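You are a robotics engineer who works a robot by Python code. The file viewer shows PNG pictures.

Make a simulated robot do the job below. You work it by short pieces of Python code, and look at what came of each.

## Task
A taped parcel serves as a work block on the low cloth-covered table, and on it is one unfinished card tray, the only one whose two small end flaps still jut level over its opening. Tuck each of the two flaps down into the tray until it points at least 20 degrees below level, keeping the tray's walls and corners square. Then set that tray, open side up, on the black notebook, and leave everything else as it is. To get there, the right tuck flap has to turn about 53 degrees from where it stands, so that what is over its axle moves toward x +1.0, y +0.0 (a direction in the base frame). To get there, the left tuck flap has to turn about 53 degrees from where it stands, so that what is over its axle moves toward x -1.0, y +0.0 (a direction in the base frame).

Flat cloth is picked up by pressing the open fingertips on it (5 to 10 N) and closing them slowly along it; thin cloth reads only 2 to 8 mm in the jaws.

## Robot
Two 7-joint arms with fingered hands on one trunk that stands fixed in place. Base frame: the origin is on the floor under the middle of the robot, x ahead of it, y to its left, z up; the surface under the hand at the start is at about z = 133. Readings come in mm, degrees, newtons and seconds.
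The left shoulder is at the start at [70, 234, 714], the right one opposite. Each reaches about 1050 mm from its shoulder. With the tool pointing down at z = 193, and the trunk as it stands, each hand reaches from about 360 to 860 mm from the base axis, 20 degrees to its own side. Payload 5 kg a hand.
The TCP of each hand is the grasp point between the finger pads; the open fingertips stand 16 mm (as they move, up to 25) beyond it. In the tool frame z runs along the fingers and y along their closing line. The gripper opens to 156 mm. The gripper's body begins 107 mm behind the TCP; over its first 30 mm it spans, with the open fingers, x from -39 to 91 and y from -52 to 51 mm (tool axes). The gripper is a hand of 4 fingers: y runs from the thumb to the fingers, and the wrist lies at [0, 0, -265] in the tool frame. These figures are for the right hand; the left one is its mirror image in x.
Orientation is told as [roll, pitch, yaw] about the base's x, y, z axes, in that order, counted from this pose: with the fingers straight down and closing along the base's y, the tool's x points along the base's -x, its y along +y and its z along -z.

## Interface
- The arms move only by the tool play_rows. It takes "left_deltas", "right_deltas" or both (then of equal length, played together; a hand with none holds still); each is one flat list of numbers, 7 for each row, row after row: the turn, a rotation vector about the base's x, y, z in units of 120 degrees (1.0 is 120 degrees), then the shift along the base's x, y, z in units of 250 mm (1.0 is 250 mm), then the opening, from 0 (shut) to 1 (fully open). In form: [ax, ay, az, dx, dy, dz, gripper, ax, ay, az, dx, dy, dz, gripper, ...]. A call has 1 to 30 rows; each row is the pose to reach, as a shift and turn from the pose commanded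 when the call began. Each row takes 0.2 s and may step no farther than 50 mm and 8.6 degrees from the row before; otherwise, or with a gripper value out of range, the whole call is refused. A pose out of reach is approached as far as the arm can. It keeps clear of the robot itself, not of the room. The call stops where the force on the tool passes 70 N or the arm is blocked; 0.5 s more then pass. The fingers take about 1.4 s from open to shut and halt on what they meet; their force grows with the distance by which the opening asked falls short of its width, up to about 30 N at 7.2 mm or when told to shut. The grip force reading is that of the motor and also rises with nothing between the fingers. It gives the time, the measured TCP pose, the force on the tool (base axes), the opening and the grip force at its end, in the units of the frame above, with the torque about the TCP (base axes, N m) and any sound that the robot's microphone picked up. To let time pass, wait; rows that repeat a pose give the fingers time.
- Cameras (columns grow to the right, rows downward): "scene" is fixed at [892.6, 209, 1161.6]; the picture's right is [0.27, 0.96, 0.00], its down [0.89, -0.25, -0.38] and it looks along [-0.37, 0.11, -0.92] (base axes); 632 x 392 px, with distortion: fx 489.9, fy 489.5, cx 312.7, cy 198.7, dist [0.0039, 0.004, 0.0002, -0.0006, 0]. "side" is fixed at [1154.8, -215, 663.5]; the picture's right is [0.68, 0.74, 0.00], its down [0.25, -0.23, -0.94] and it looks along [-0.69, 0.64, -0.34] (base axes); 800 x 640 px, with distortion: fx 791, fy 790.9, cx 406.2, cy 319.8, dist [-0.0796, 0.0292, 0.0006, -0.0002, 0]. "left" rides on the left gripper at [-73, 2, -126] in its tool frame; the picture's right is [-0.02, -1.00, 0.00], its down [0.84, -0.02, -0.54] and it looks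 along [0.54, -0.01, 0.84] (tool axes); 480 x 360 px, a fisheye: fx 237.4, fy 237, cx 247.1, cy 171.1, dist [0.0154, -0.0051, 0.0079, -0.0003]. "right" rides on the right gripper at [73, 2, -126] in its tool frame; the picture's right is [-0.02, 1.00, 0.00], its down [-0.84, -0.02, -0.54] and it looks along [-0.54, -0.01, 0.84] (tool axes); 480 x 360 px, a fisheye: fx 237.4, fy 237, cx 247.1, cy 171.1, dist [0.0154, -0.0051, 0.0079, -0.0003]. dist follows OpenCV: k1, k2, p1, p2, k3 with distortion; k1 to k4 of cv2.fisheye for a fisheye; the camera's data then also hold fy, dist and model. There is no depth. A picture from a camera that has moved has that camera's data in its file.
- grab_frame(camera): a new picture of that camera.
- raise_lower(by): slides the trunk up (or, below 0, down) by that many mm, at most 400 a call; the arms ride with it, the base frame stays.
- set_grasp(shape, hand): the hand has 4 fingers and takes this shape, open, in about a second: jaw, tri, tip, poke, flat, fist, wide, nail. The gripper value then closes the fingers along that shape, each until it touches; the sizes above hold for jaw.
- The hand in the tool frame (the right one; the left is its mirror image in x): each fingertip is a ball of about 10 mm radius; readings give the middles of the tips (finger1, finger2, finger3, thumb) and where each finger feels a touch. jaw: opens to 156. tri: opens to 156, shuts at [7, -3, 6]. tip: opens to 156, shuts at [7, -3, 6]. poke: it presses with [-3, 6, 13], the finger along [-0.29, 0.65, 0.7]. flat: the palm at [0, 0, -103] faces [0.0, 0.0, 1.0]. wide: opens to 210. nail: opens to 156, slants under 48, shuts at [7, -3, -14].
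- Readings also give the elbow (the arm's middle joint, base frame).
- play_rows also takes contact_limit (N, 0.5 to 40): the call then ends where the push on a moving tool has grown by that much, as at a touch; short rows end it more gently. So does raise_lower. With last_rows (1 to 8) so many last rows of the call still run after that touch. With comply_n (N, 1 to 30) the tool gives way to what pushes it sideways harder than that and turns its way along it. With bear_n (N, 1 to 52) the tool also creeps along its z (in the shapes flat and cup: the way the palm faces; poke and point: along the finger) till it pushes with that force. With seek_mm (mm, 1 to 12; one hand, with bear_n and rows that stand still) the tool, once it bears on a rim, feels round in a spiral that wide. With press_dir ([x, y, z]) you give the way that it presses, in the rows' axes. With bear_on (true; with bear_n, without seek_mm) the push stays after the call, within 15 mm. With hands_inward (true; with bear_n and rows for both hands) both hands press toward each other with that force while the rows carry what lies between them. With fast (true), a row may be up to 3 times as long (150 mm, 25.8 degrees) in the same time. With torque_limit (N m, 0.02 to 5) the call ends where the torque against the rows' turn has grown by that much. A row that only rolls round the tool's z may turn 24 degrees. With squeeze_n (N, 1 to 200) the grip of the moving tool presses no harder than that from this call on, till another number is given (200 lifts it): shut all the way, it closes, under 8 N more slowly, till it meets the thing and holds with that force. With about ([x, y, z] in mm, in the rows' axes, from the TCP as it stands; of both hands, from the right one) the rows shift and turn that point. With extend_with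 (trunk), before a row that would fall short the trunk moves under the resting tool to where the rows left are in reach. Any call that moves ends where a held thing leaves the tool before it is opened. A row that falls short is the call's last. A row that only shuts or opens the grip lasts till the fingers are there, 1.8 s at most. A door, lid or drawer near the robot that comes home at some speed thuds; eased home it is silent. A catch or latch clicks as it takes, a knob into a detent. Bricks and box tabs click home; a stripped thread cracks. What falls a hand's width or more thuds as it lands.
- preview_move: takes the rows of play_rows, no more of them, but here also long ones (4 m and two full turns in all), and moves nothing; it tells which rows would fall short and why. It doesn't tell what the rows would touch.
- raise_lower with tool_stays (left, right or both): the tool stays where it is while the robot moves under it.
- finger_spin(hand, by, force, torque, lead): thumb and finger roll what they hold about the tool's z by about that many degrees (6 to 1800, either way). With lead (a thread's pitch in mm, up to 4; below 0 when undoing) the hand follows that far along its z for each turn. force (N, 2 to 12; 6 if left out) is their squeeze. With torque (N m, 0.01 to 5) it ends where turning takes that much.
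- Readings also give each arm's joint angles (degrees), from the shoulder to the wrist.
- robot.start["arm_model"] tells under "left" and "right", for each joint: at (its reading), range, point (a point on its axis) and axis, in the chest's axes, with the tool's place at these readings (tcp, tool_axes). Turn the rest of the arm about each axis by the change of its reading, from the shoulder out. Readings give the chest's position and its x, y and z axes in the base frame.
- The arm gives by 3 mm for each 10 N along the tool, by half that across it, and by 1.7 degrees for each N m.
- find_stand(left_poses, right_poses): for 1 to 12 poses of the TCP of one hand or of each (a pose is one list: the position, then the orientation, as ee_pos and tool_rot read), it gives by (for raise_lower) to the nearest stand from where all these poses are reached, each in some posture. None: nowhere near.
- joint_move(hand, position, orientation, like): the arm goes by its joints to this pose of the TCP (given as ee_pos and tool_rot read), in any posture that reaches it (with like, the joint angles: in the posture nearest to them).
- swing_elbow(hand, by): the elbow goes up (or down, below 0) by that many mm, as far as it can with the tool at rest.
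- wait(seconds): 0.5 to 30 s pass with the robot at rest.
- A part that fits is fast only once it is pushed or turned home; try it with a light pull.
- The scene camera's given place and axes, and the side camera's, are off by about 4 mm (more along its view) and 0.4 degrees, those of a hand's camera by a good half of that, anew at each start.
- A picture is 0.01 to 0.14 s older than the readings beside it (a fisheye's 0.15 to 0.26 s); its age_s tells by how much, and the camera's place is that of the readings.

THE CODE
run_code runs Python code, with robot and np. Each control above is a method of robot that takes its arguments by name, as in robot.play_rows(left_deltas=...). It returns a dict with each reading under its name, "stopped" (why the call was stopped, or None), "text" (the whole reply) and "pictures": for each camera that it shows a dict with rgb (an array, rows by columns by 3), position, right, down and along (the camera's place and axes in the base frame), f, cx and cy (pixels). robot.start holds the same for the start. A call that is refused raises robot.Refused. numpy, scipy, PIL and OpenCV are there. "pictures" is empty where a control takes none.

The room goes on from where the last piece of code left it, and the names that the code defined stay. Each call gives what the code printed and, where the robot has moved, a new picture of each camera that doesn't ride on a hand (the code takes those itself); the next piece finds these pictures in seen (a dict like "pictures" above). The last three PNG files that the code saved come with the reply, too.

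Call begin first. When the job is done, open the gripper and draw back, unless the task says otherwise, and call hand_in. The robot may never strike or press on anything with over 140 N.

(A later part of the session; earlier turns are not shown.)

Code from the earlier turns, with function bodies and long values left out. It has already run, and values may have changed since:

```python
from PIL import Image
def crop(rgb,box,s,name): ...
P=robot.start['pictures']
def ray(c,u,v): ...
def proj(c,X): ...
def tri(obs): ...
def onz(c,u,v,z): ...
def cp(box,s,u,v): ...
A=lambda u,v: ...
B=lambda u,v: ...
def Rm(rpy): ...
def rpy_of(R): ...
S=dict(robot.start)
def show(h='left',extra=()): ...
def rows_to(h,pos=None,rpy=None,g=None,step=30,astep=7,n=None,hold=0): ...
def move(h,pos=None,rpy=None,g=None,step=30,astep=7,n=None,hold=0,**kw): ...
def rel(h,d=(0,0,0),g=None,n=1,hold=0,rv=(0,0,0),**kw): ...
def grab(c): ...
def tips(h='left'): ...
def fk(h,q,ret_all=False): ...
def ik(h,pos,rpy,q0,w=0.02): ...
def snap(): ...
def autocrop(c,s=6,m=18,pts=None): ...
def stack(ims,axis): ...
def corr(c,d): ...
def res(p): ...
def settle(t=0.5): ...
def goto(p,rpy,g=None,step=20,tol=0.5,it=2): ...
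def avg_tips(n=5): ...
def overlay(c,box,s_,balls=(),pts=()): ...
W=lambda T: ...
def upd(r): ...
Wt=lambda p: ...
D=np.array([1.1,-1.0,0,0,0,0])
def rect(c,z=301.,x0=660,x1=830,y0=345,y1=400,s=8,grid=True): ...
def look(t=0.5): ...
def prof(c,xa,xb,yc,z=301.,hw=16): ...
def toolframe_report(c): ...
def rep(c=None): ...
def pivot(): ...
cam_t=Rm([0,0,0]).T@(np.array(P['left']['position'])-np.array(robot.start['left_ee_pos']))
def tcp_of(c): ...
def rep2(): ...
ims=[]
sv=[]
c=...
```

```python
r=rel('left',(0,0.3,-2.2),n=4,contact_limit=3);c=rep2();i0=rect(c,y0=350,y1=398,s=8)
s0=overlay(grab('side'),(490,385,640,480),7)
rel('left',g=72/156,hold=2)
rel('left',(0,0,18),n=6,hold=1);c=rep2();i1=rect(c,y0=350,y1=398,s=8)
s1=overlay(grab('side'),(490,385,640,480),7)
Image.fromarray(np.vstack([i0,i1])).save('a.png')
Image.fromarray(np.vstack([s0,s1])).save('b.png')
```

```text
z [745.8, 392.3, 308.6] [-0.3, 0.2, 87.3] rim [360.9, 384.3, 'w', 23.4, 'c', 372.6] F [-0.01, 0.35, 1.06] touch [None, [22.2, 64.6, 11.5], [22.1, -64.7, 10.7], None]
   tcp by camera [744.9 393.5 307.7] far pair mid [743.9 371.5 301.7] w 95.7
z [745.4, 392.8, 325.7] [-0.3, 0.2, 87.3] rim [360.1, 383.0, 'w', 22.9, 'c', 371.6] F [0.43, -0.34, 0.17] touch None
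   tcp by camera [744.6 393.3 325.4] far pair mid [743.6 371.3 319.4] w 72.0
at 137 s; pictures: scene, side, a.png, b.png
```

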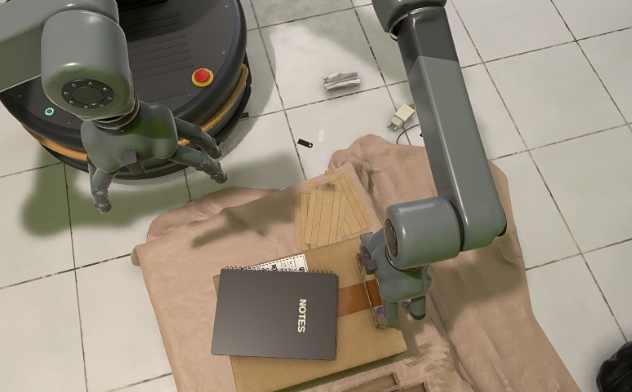

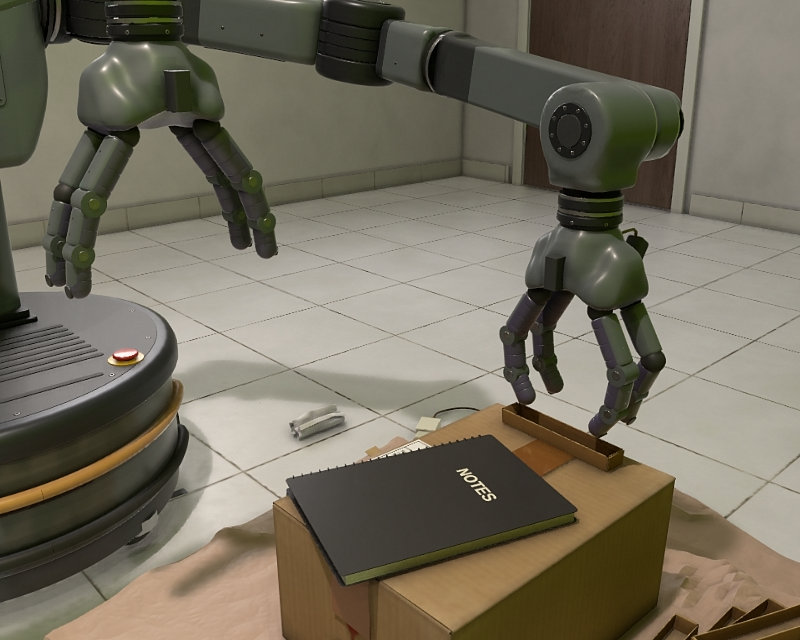

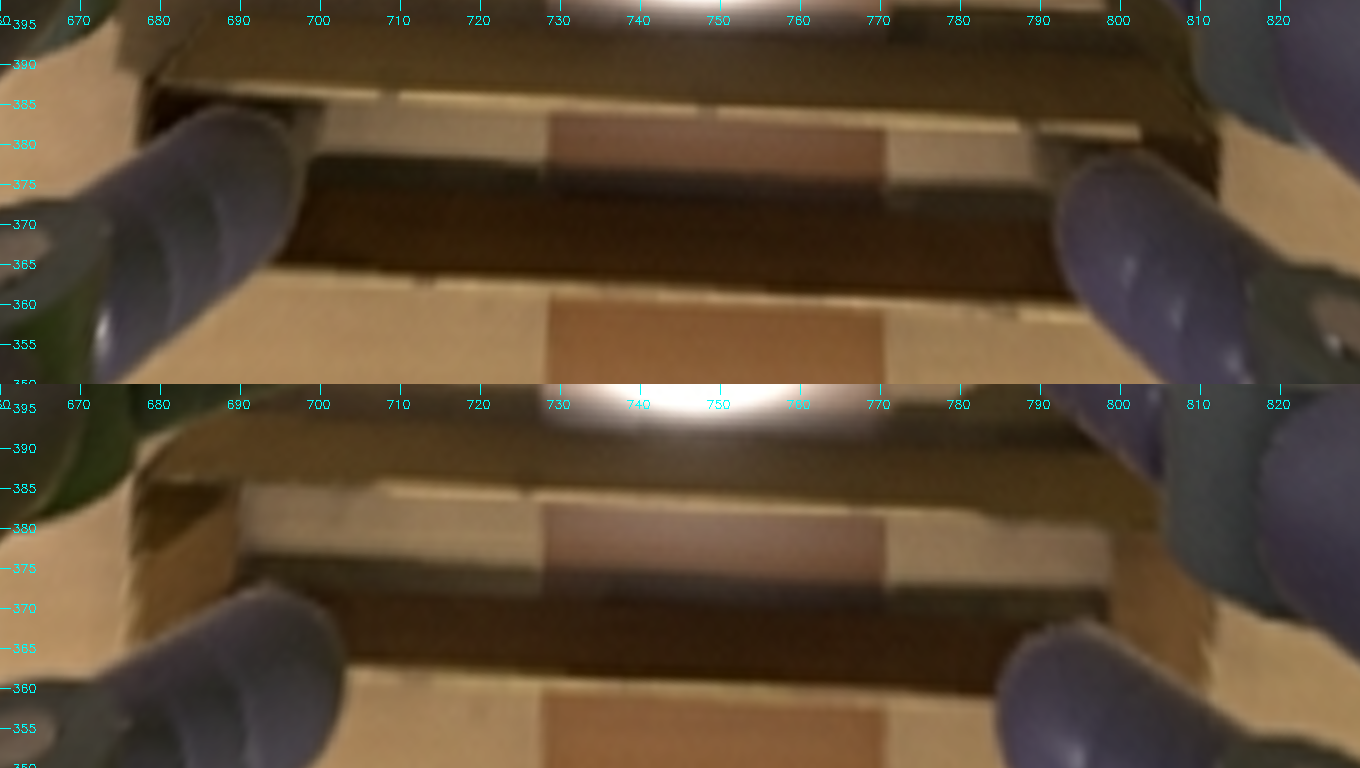

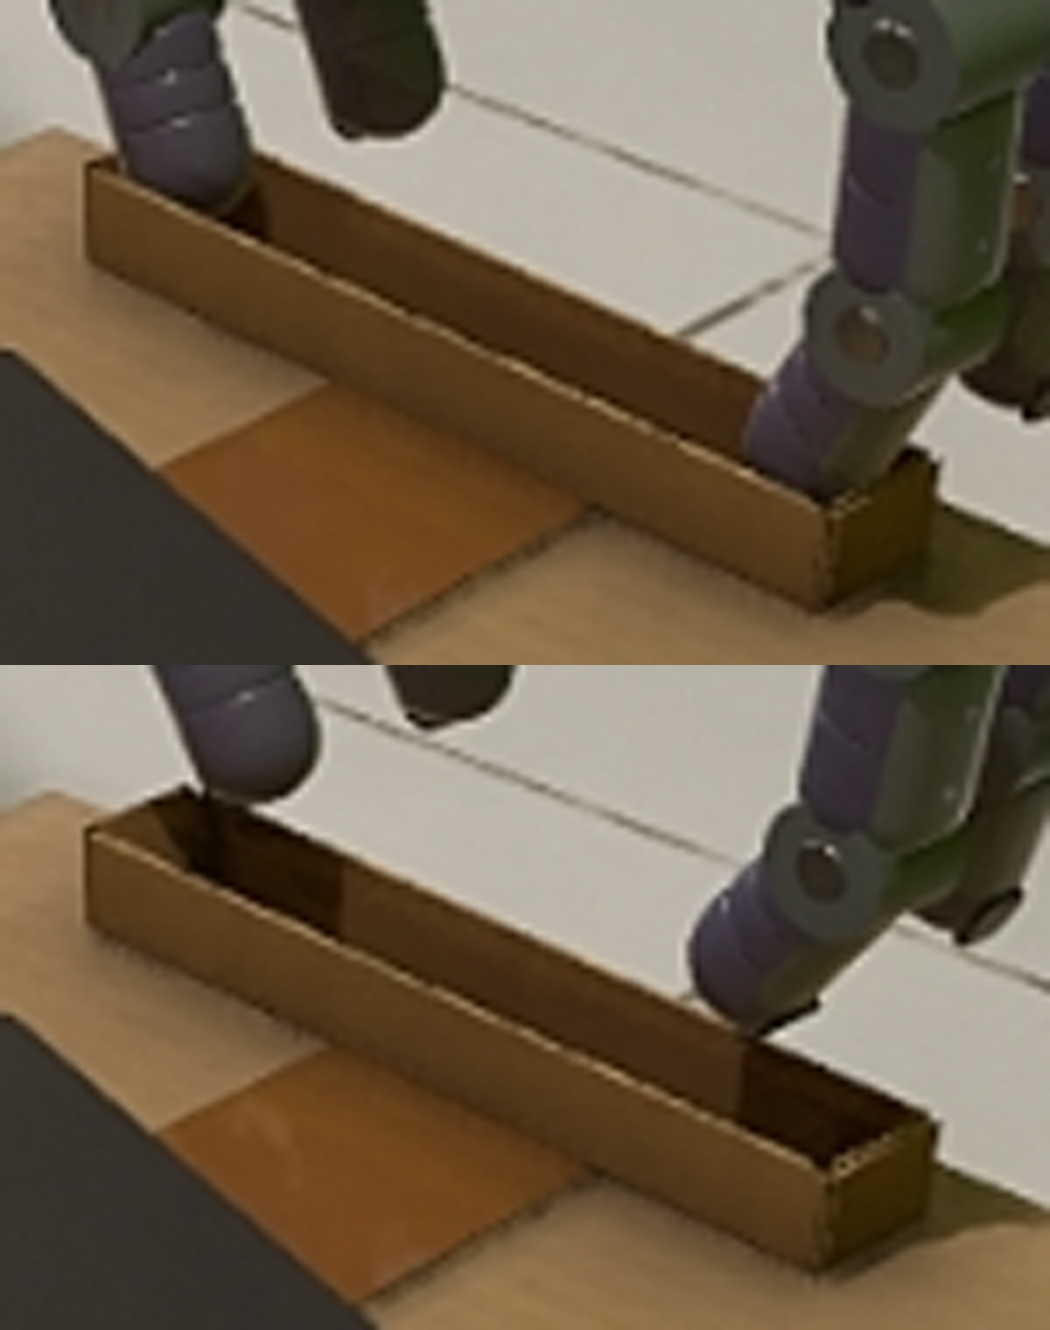

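```python
rel('left',(0,0,15),n=2,hold=1)
V2=[]
for p,yaw in [((744,372,335),-2.5),((690,375,335),-2.5),((790,370,335),-2.5)]:
    move('left',p,(0,0,yaw),g=100/156,hold=1);c=look();V2.append(c);show()
Image.fromarray(np.vstack([rect(c) for c in V2])).save('a.png')
Image.fromarray(overlay(grab('side'),(490,385,640,480),8)).save('b.png')
```

```text
t 142.0 stop None pos [744.3, 371.6, 334.3] rot [0.2, -0.2, -2.3] F [-0.1, 1.1, 0.0] w 99.0 gf 0.0
t 143.4 stop None pos [688.7, 375.6, 334.9] rot [0.0, 0.1, -2.7] F [0.6, -0.3, 0.1] w 99.0 gf 0.0
t 145.4 stop None pos [789.4, 369.4, 335.3] rot [0.0, 0.2, -2.1] F [0.3, 0.5, -0.4] w 99.0 gf 0.1
at 145 s; pictures: scene, side, a.png, b.png
```

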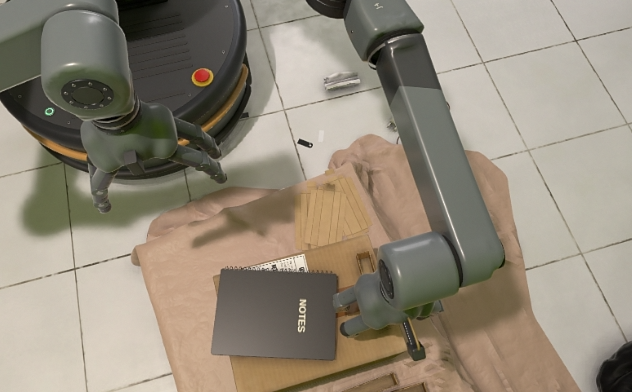

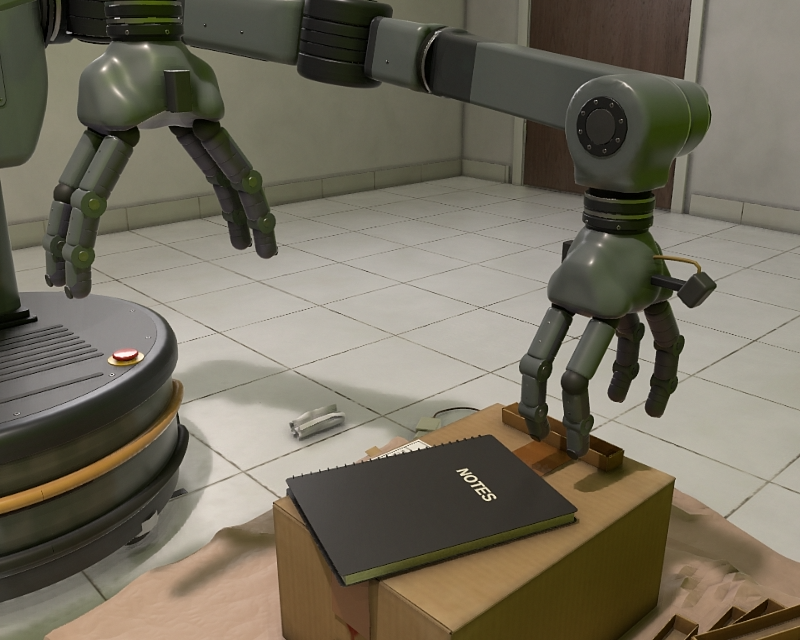

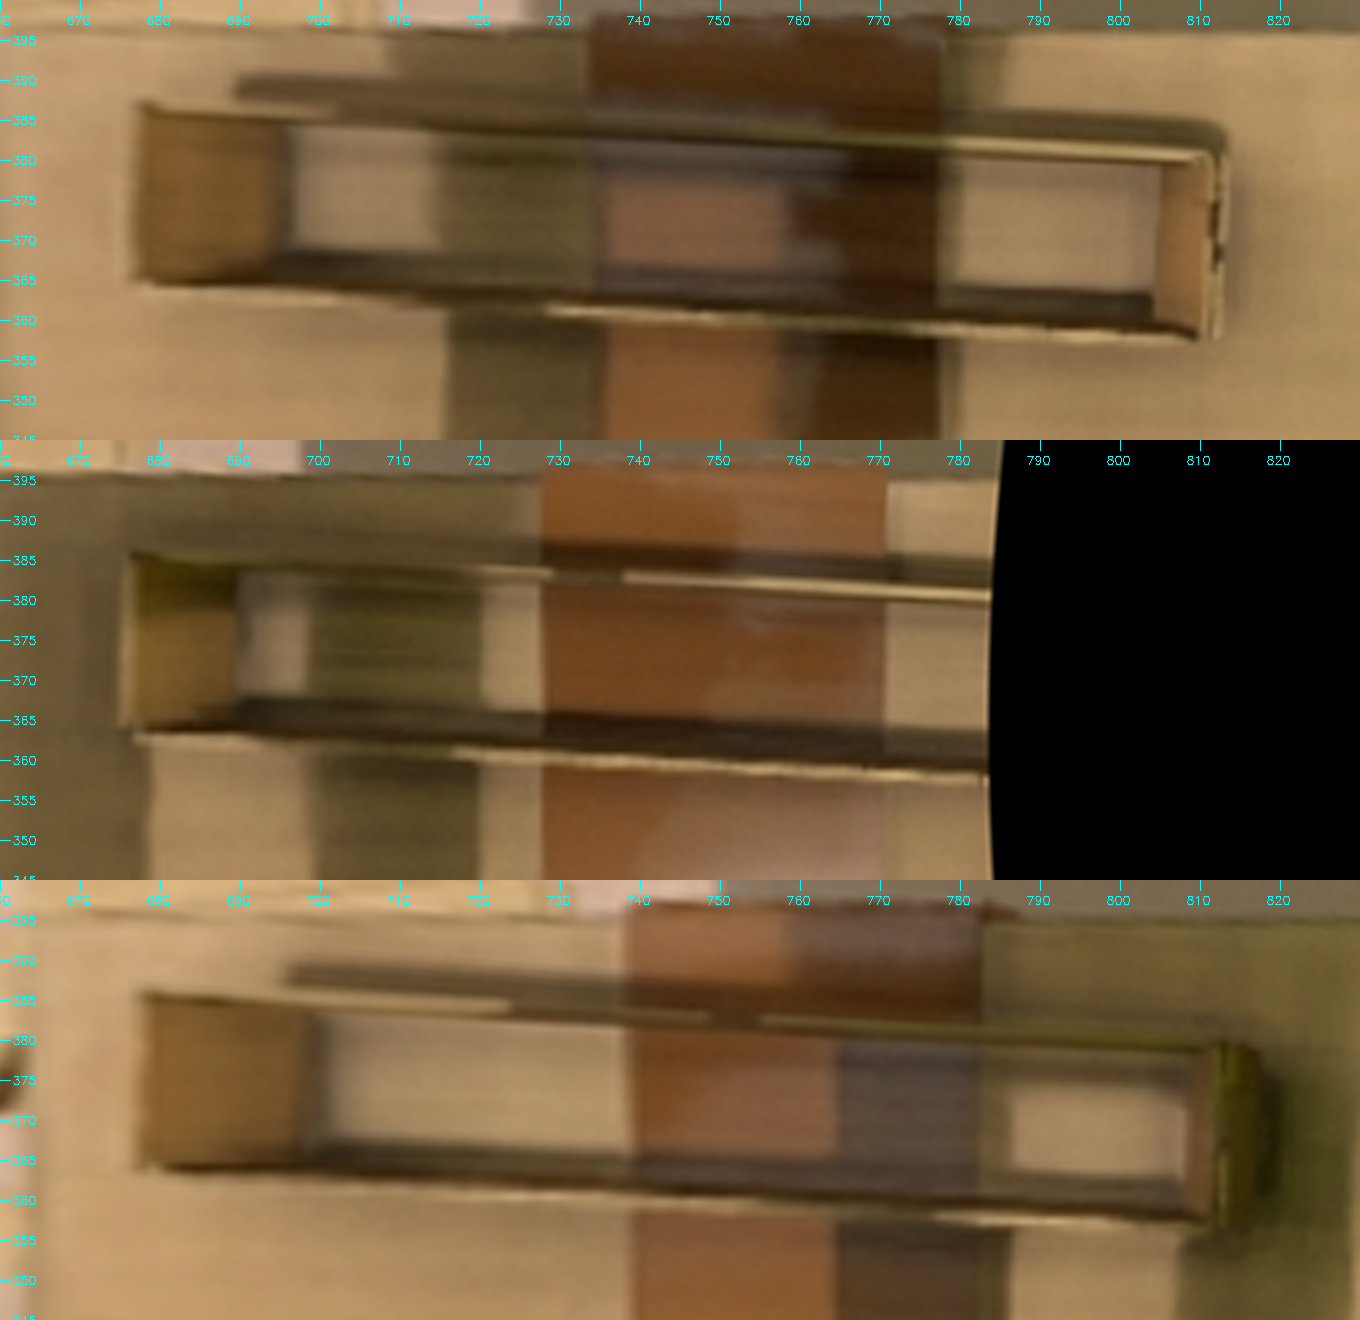

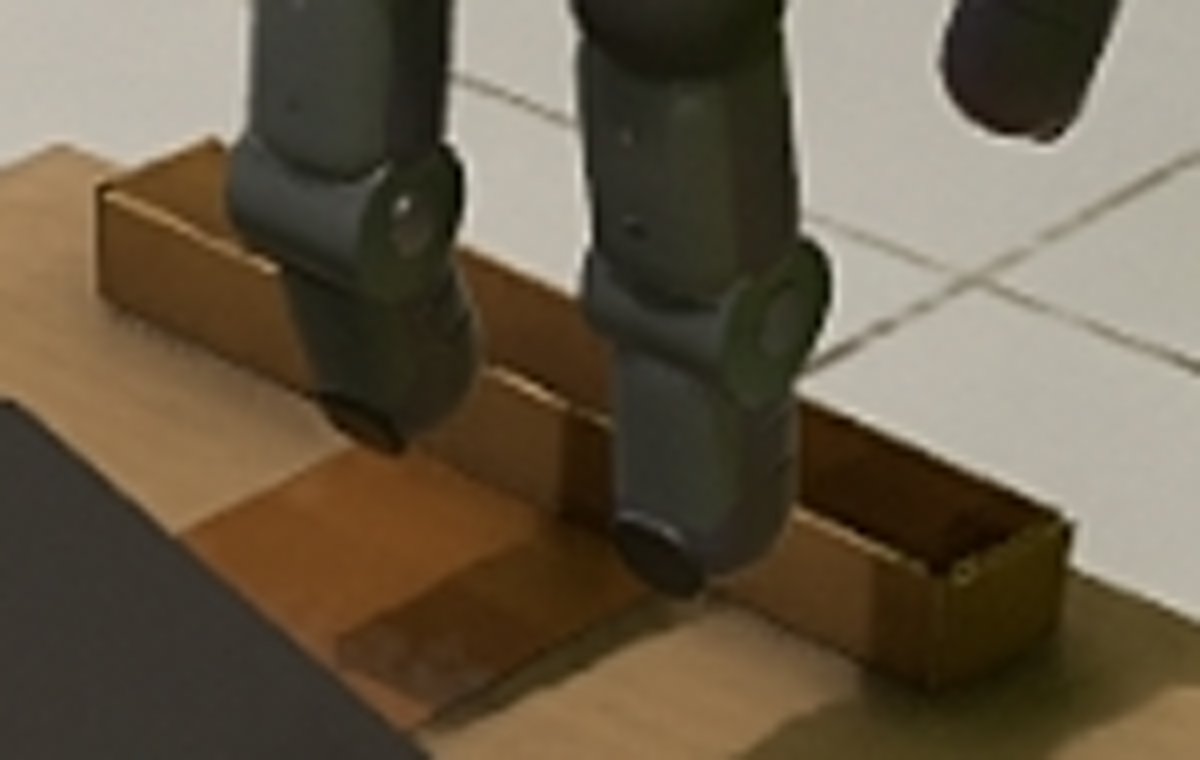

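```python
def avglook(n=4):
    cs_=[look() for k in range(n)]
    c=dict(cs_[0]);c['rgb']=np.mean([x['rgb'] for x in cs_],0).astype(np.uint8);return c
move('left',(748,377,330),(0,0,-2.3),g=60/156,hold=1)
rel('left',(0,0,-13),n=2,hold=1);show()
cf=avglook()
rel('left',(0,0,25),n=2,hold=1)
move('left',(742,377,342),(0,0,90),hold=1)
move('left',(740,379,342),(0,0,177.7),hold=1)
rel('left',(0,0,-24),n=3,hold=1);show()
cn=avglook()
a=rect(cf,x0=785,x1=825,y0=352,y1=388,s=20)
b=rect(cn,x0=665,x1=705,y0=357,y1=393,s=20)
Image.fromarray(np.hstack([b,a])).save('a.png')
Image.fromarray(rect(cn)).save('b.png')
```

```text
t 147.2 stop None pos [747.7, 377.0, 314.9] rot [-0.1, -0.2, -2.6] F [-0.5, 0.2, 0.4] w 60.5 gf 0.0
t 157.4 stop None pos [738.8, 380.6, 315.9] rot [-0.1, 0.0, 177.7] F [0.6, 0.2, 0.5] w 60.5 gf 0.0
at 159 s; pictures: scene, side, a.png, b.png
```

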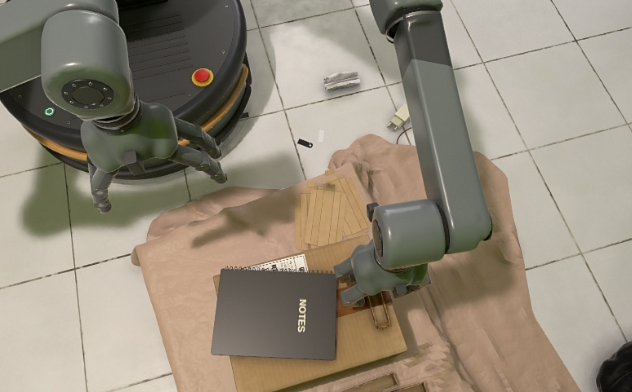

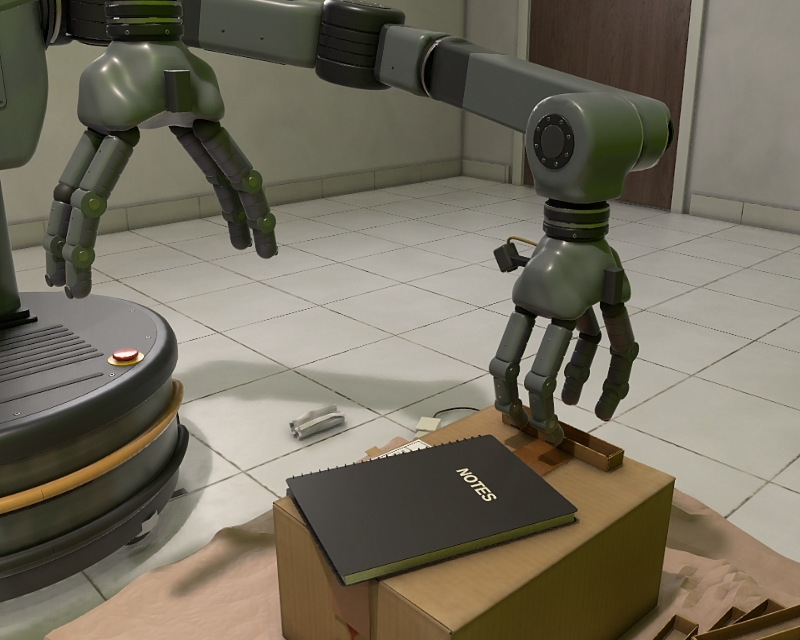

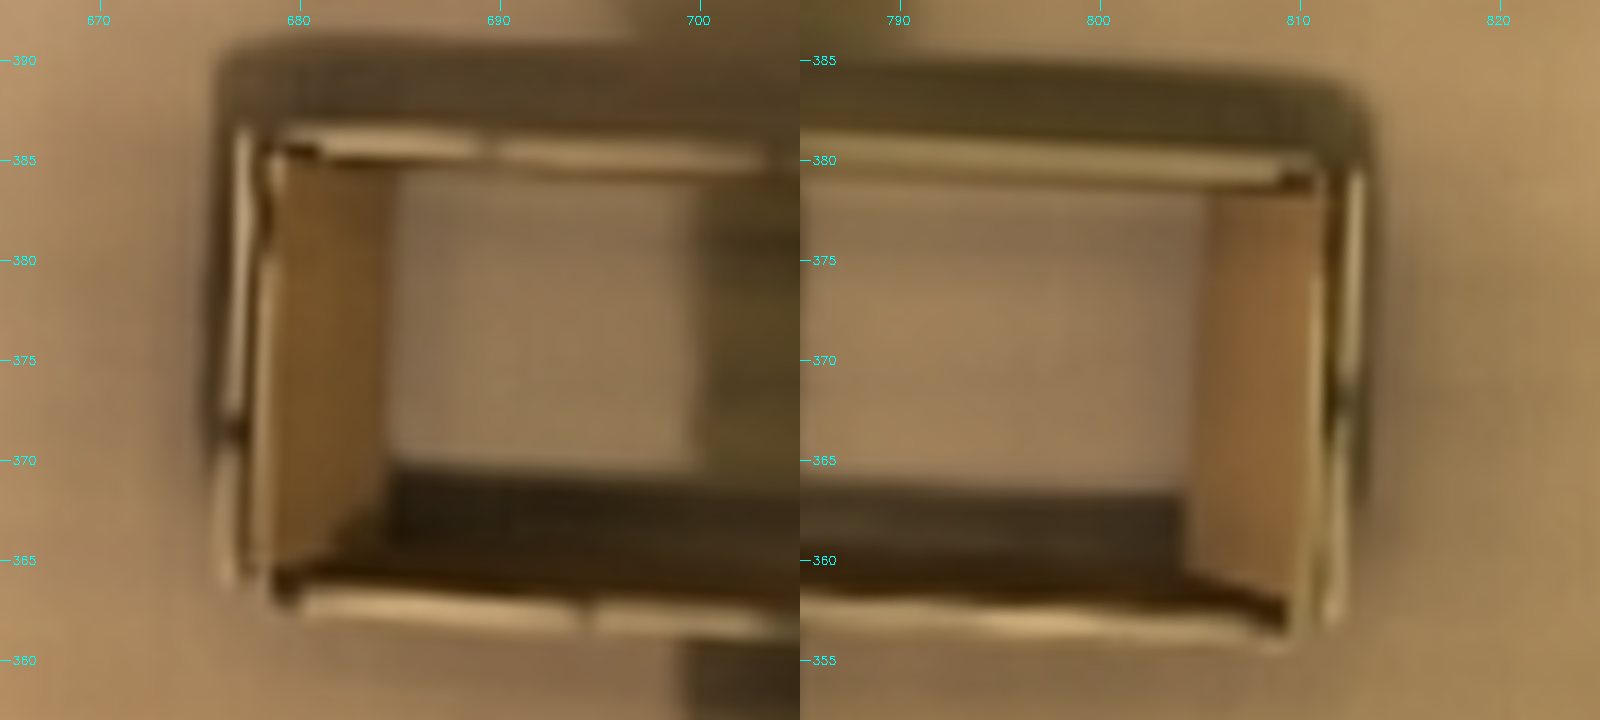

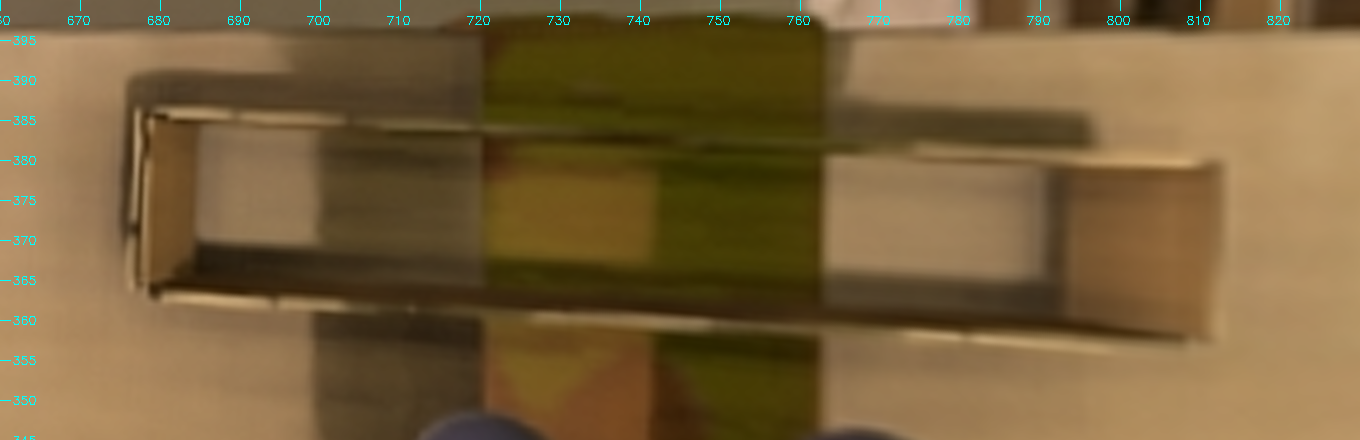

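```python
rel('left',(0,0,25),n=2,hold=1)
move('left',(744,365,342),(0,0,87),hold=1)
move('left',(744.3,359,342),(0,0,-2.6),g=9/156,hold=1);show(extra=('fingertips',))
rel('left',(0,0,-20),n=4,hold=1)
def rep3():
    c=look();t=tcp_of(c)
    print('tcp',t.round(1),S['left_tool_rot'],'rim@787',[x if isinstance(x,str) else float(x) for x in prof(c,782,792,369.8,hw=15)],'F',S.get('left_mean force'),'touch',S.get('left_touch'),'w',S['left_grip_width'],S['left_gripper_force'])
    return c
c=rep3();print(tips().round(1))
Image.fromarray(rect(c,y0=340,y1=395)).save('a.png')
Image.fromarray(overlay(grab('side'),(490,385,640,480),7)).save('b.png')
Image.fromarray(overlay(c,(160,20,340,240),5)).save('c.png')
```

```text
t 166.6 stop None pos [744.6, 358.3, 342.0] rot [-0.5, -0.2, -2.5] F [-0.1, 0.3, 0.7] w 10.3 gf 0.1 ('fingertips', [[-22.3, 13.7, 5.8], [22.4, 14.8, 6.1], [22.3, -14.7, 6.2], [-21.8, -13.9, 5.1]])
tcp [745.3 359.3 322.7] [-0.4, -0.2, -2.4] rim@787 [356.8, 380.2, 'w', 23.4, 'c', 368.5] F [-0.05, -0.1, 0.13] touch None w 10.3 0.0
[[769.1 372.7 315.2]
 [724.5 375.7 314.7]
 [723.3 346.2 314.8]
 [767.4 345.2 316.1]]
at 168 s; pictures: scene, side, a.png, b.png, c.png
```

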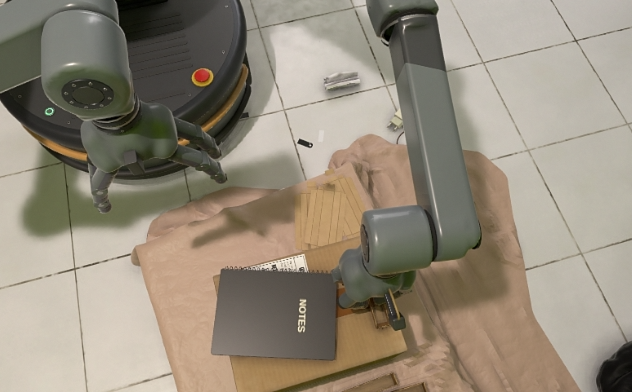

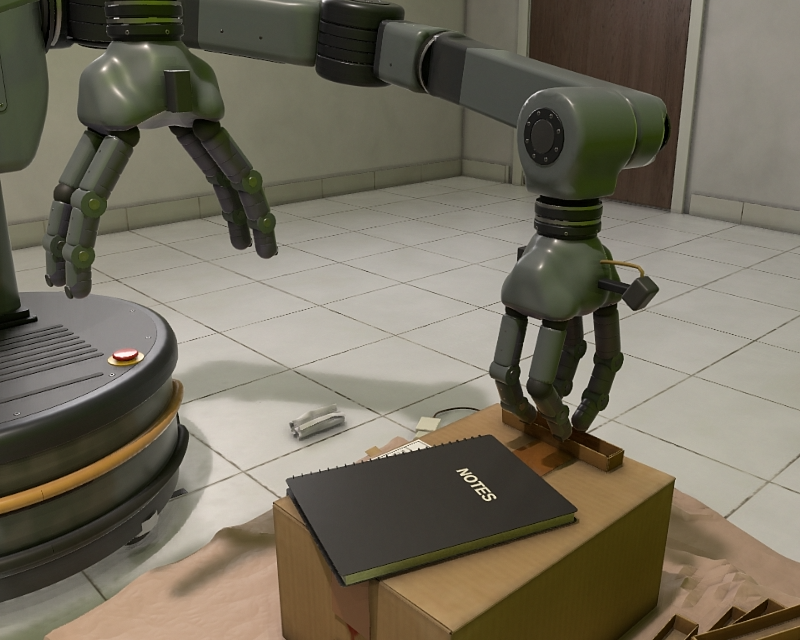

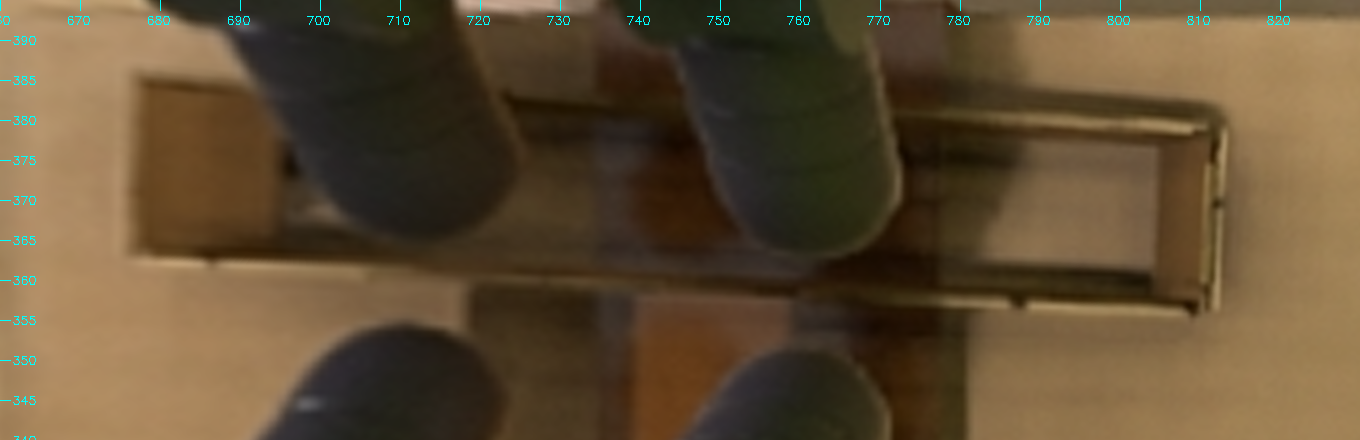

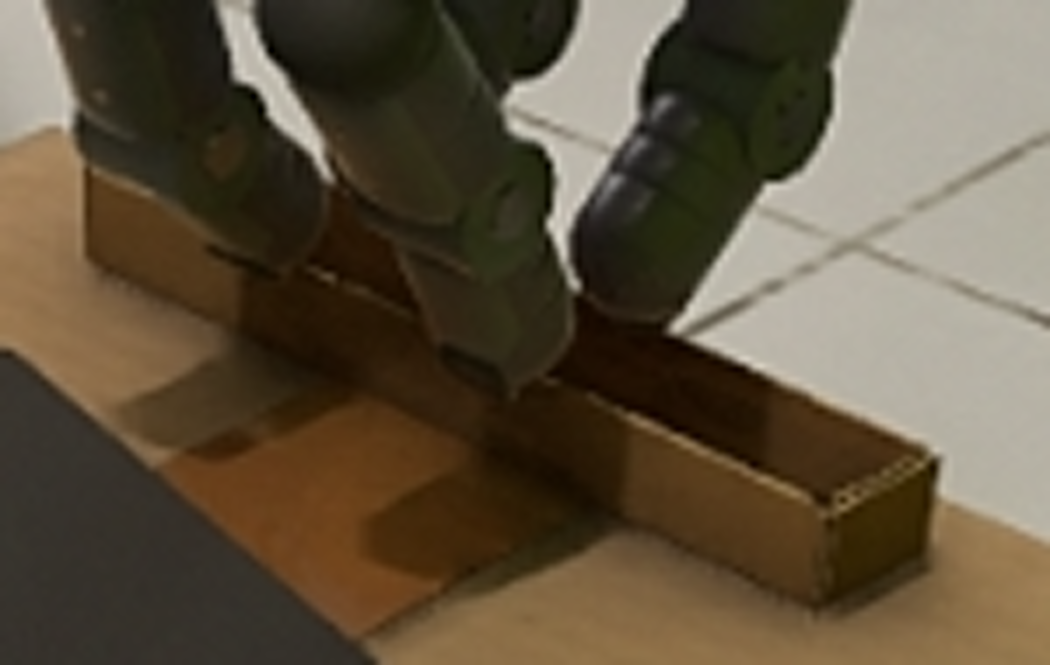

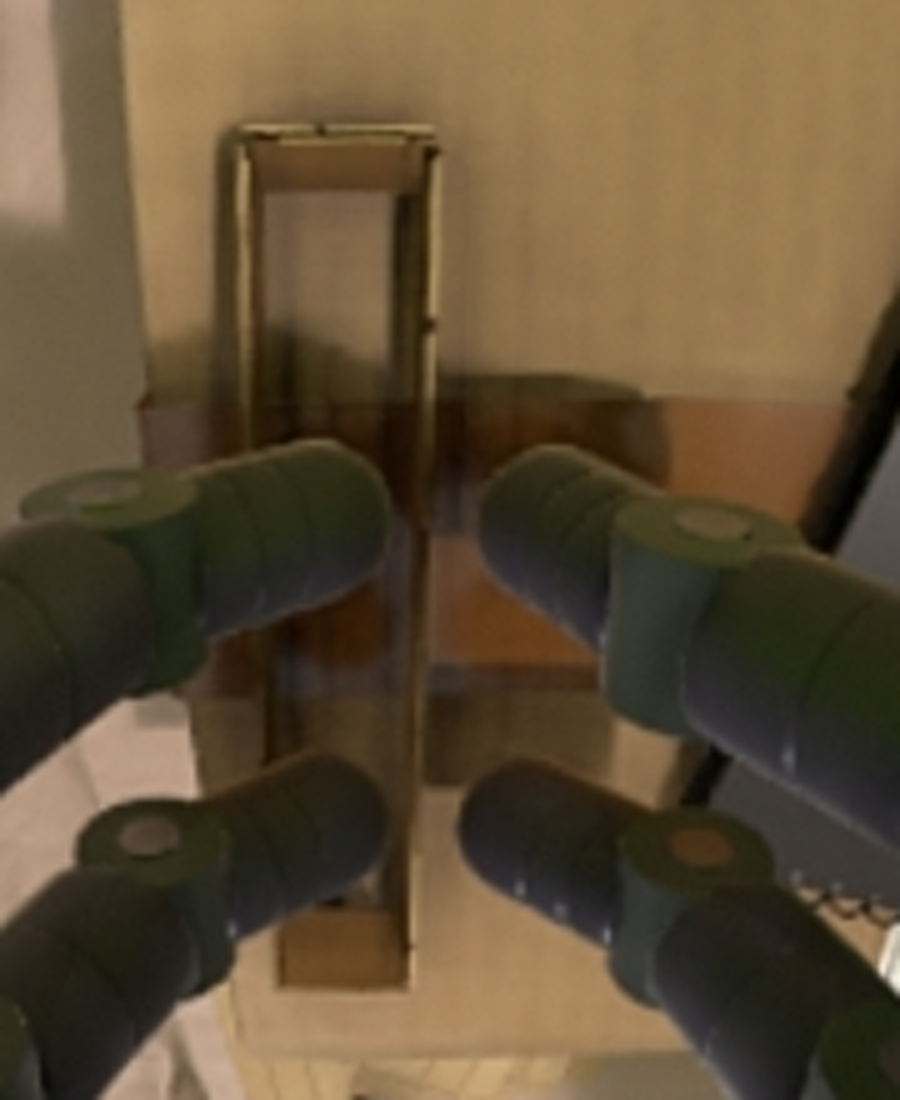

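```python
rel('left',(0,-2.9,-4),n=2,hold=1)
ims=[]
for dz in (-7,-3,-2.5):
    r=rel('left',(0,0,dz),n=4,contact_limit=2);c=rep3();ims.append(rect(c,y0=340,y1=395,s=7))
    if r['stopped']: print(r['stopped']);break
Image.fromarray(np.vstack(ims)).save('a.png')
Image.fromarray(overlay(grab('side'),(490,385,640,480),7)).save('b.png')
Image.fromarray(overlay(c,(160,20,340,240),5)).save('c.png')
```

```text
tcp [745.2 355.4 311.8] [-0.4, -0.2, -2.4] rim@787 [356.2, 379.5, 'w', 23.3, 'c', 367.9] F [0.15, 0.05, 0.27] touch None w 10.3 0.0
tcp [745.5 358.3 308.2] [-0.4, -0.2, -2.4] rim@787 [358.6, 381.8, 'w', 23.2, 'c', 370.2] F [0.12, 0.39, 0.21] touch None w 10.3 0.1
tcp [745.6 357.9 306.1] [-0.4, -0.2, -2.4] rim@787 [358.7, 383.8, 'w', 25.1, 'c', 371.3] F [0.03, -0.22, -0.09] touch [[-22.2, 28.6, 6.4], None, None, None] w 9.6 0.1
at 174 s; pictures: scene, side, a.png, b.png, c.png
```

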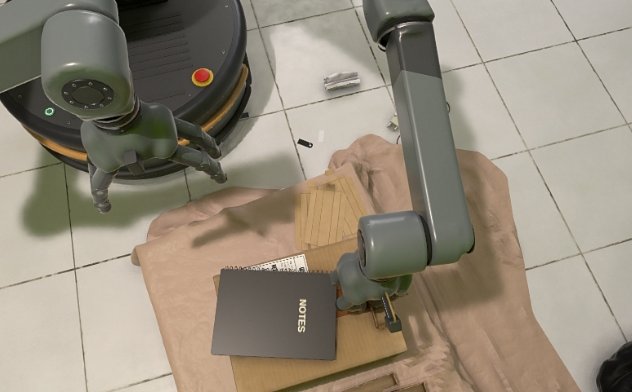

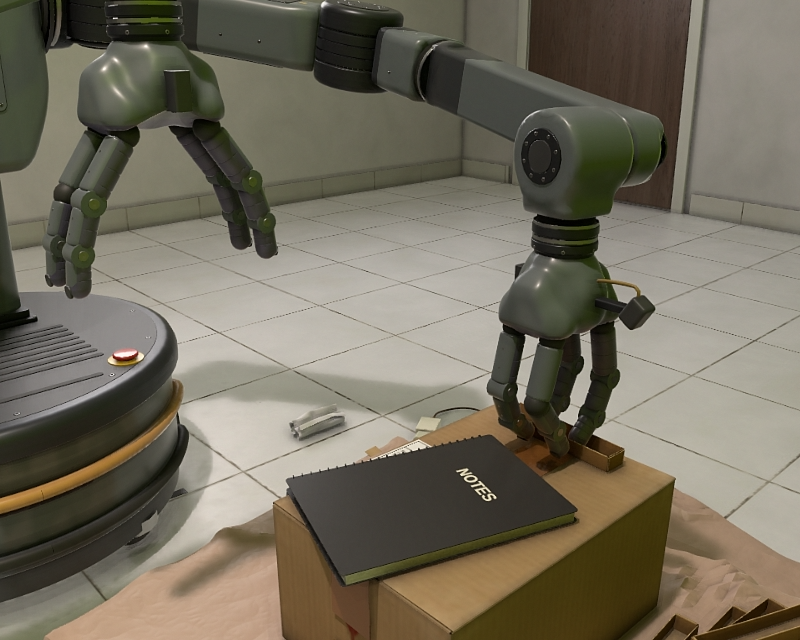

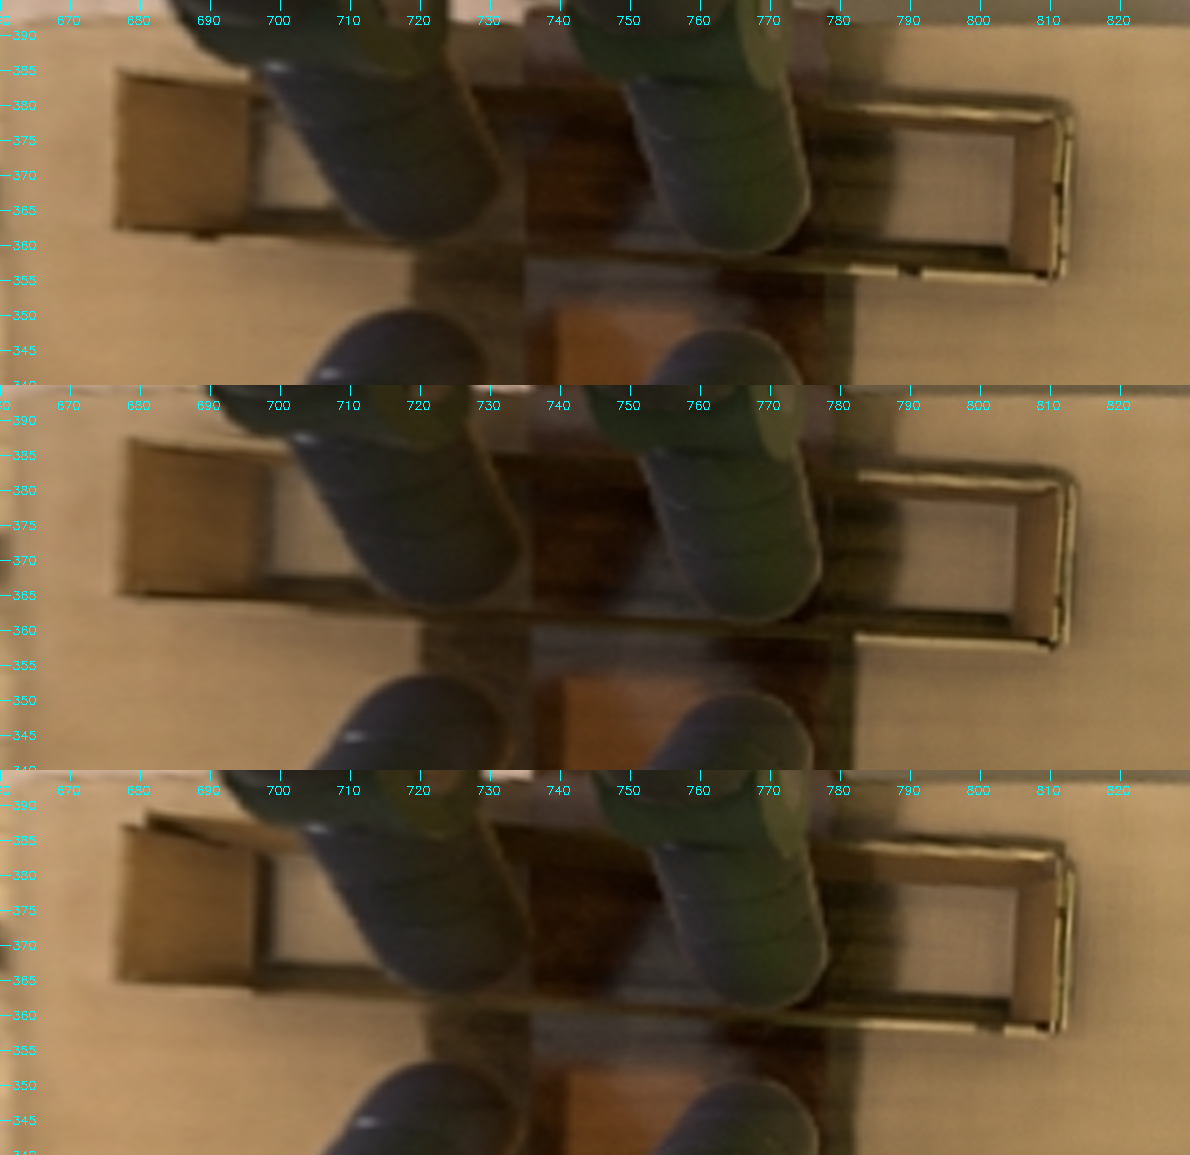

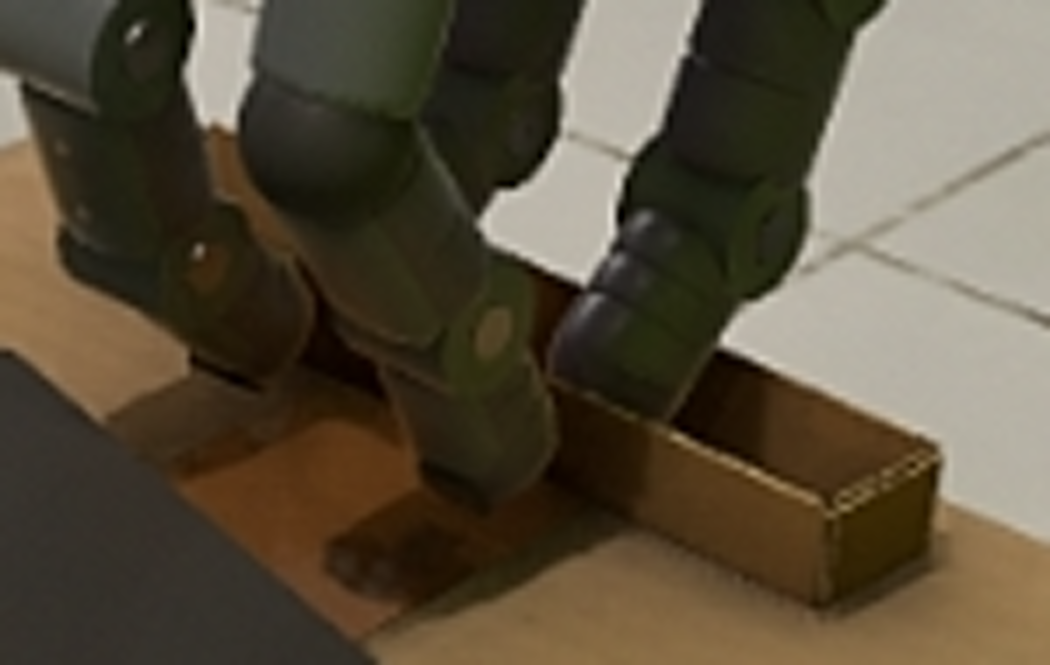

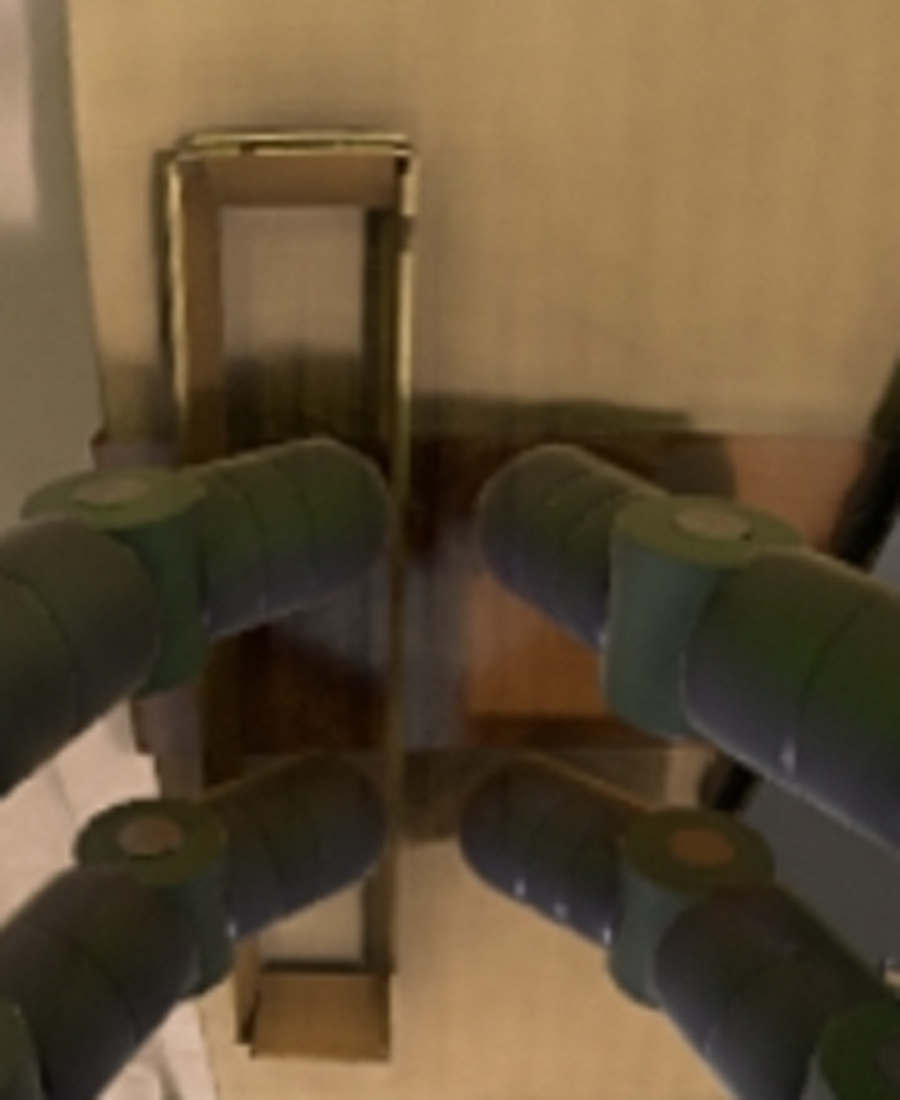

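```python
rel('left',(0,0,16),n=5,hold=1);c=rep3()
rel('left',(1.3,31.0,0),n=3,hold=1);c=rep3()
def rel_rims(c,x=787):
    t=tcp_of(c);p=prof(c,x-5,x+5,370.5,hw=16);yaw=np.radians(S['left_tool_rot'][2])
    y0=t[1]+np.tan(yaw)*(x-t[0]);print('   rims in tool y',round(p[0]-y0,1),round(p[1]-y0,1),'w',p[3])
rel_rims(c)
i0=rect(c,y0=350,y1=400,s=7)
r=rel('left',(0,0,-10),n=4,contact_limit=2);c=rep3();rel_rims(c)
Image.fromarray(np.vstack([i0,rect(c,y0=350,y1=400,s=7)])).save('a.png')
Image.fromarray(overlay(c,(160,20,340,240),5)).save('c.png')
```

```text
tcp [745.2 357.3 321.5] [-0.4, -0.2, -2.4] rim@787 [358.3, 383.6, 'w', 25.3, 'c', 371.0] F [0.12, -0.31, 0.24] touch None w 9.8 0.0
tcp [745.  388.  321.4] [-0.4, -0.2, -2.4] rim@787 [358.6, 383.8, 'w', 25.2, 'c', 371.2] F [0.18, 0.11, -0.42] touch None w 9.8 0.0
   rims in tool y -27.7 -2.3 w 25.4
tcp [746.7 388.2 310.7] [-0.4, -0.2, -2.5] rim@787 [358.4, 383.5, 'w', 25.1, 'c', 371.0] F [-0.05, 0.0, -0.08] touch None w 9.8 0.0
   rims in tool y -28.0 -2.8 w 25.2
at 179 s; pictures: scene, side, a.png, c.png
```

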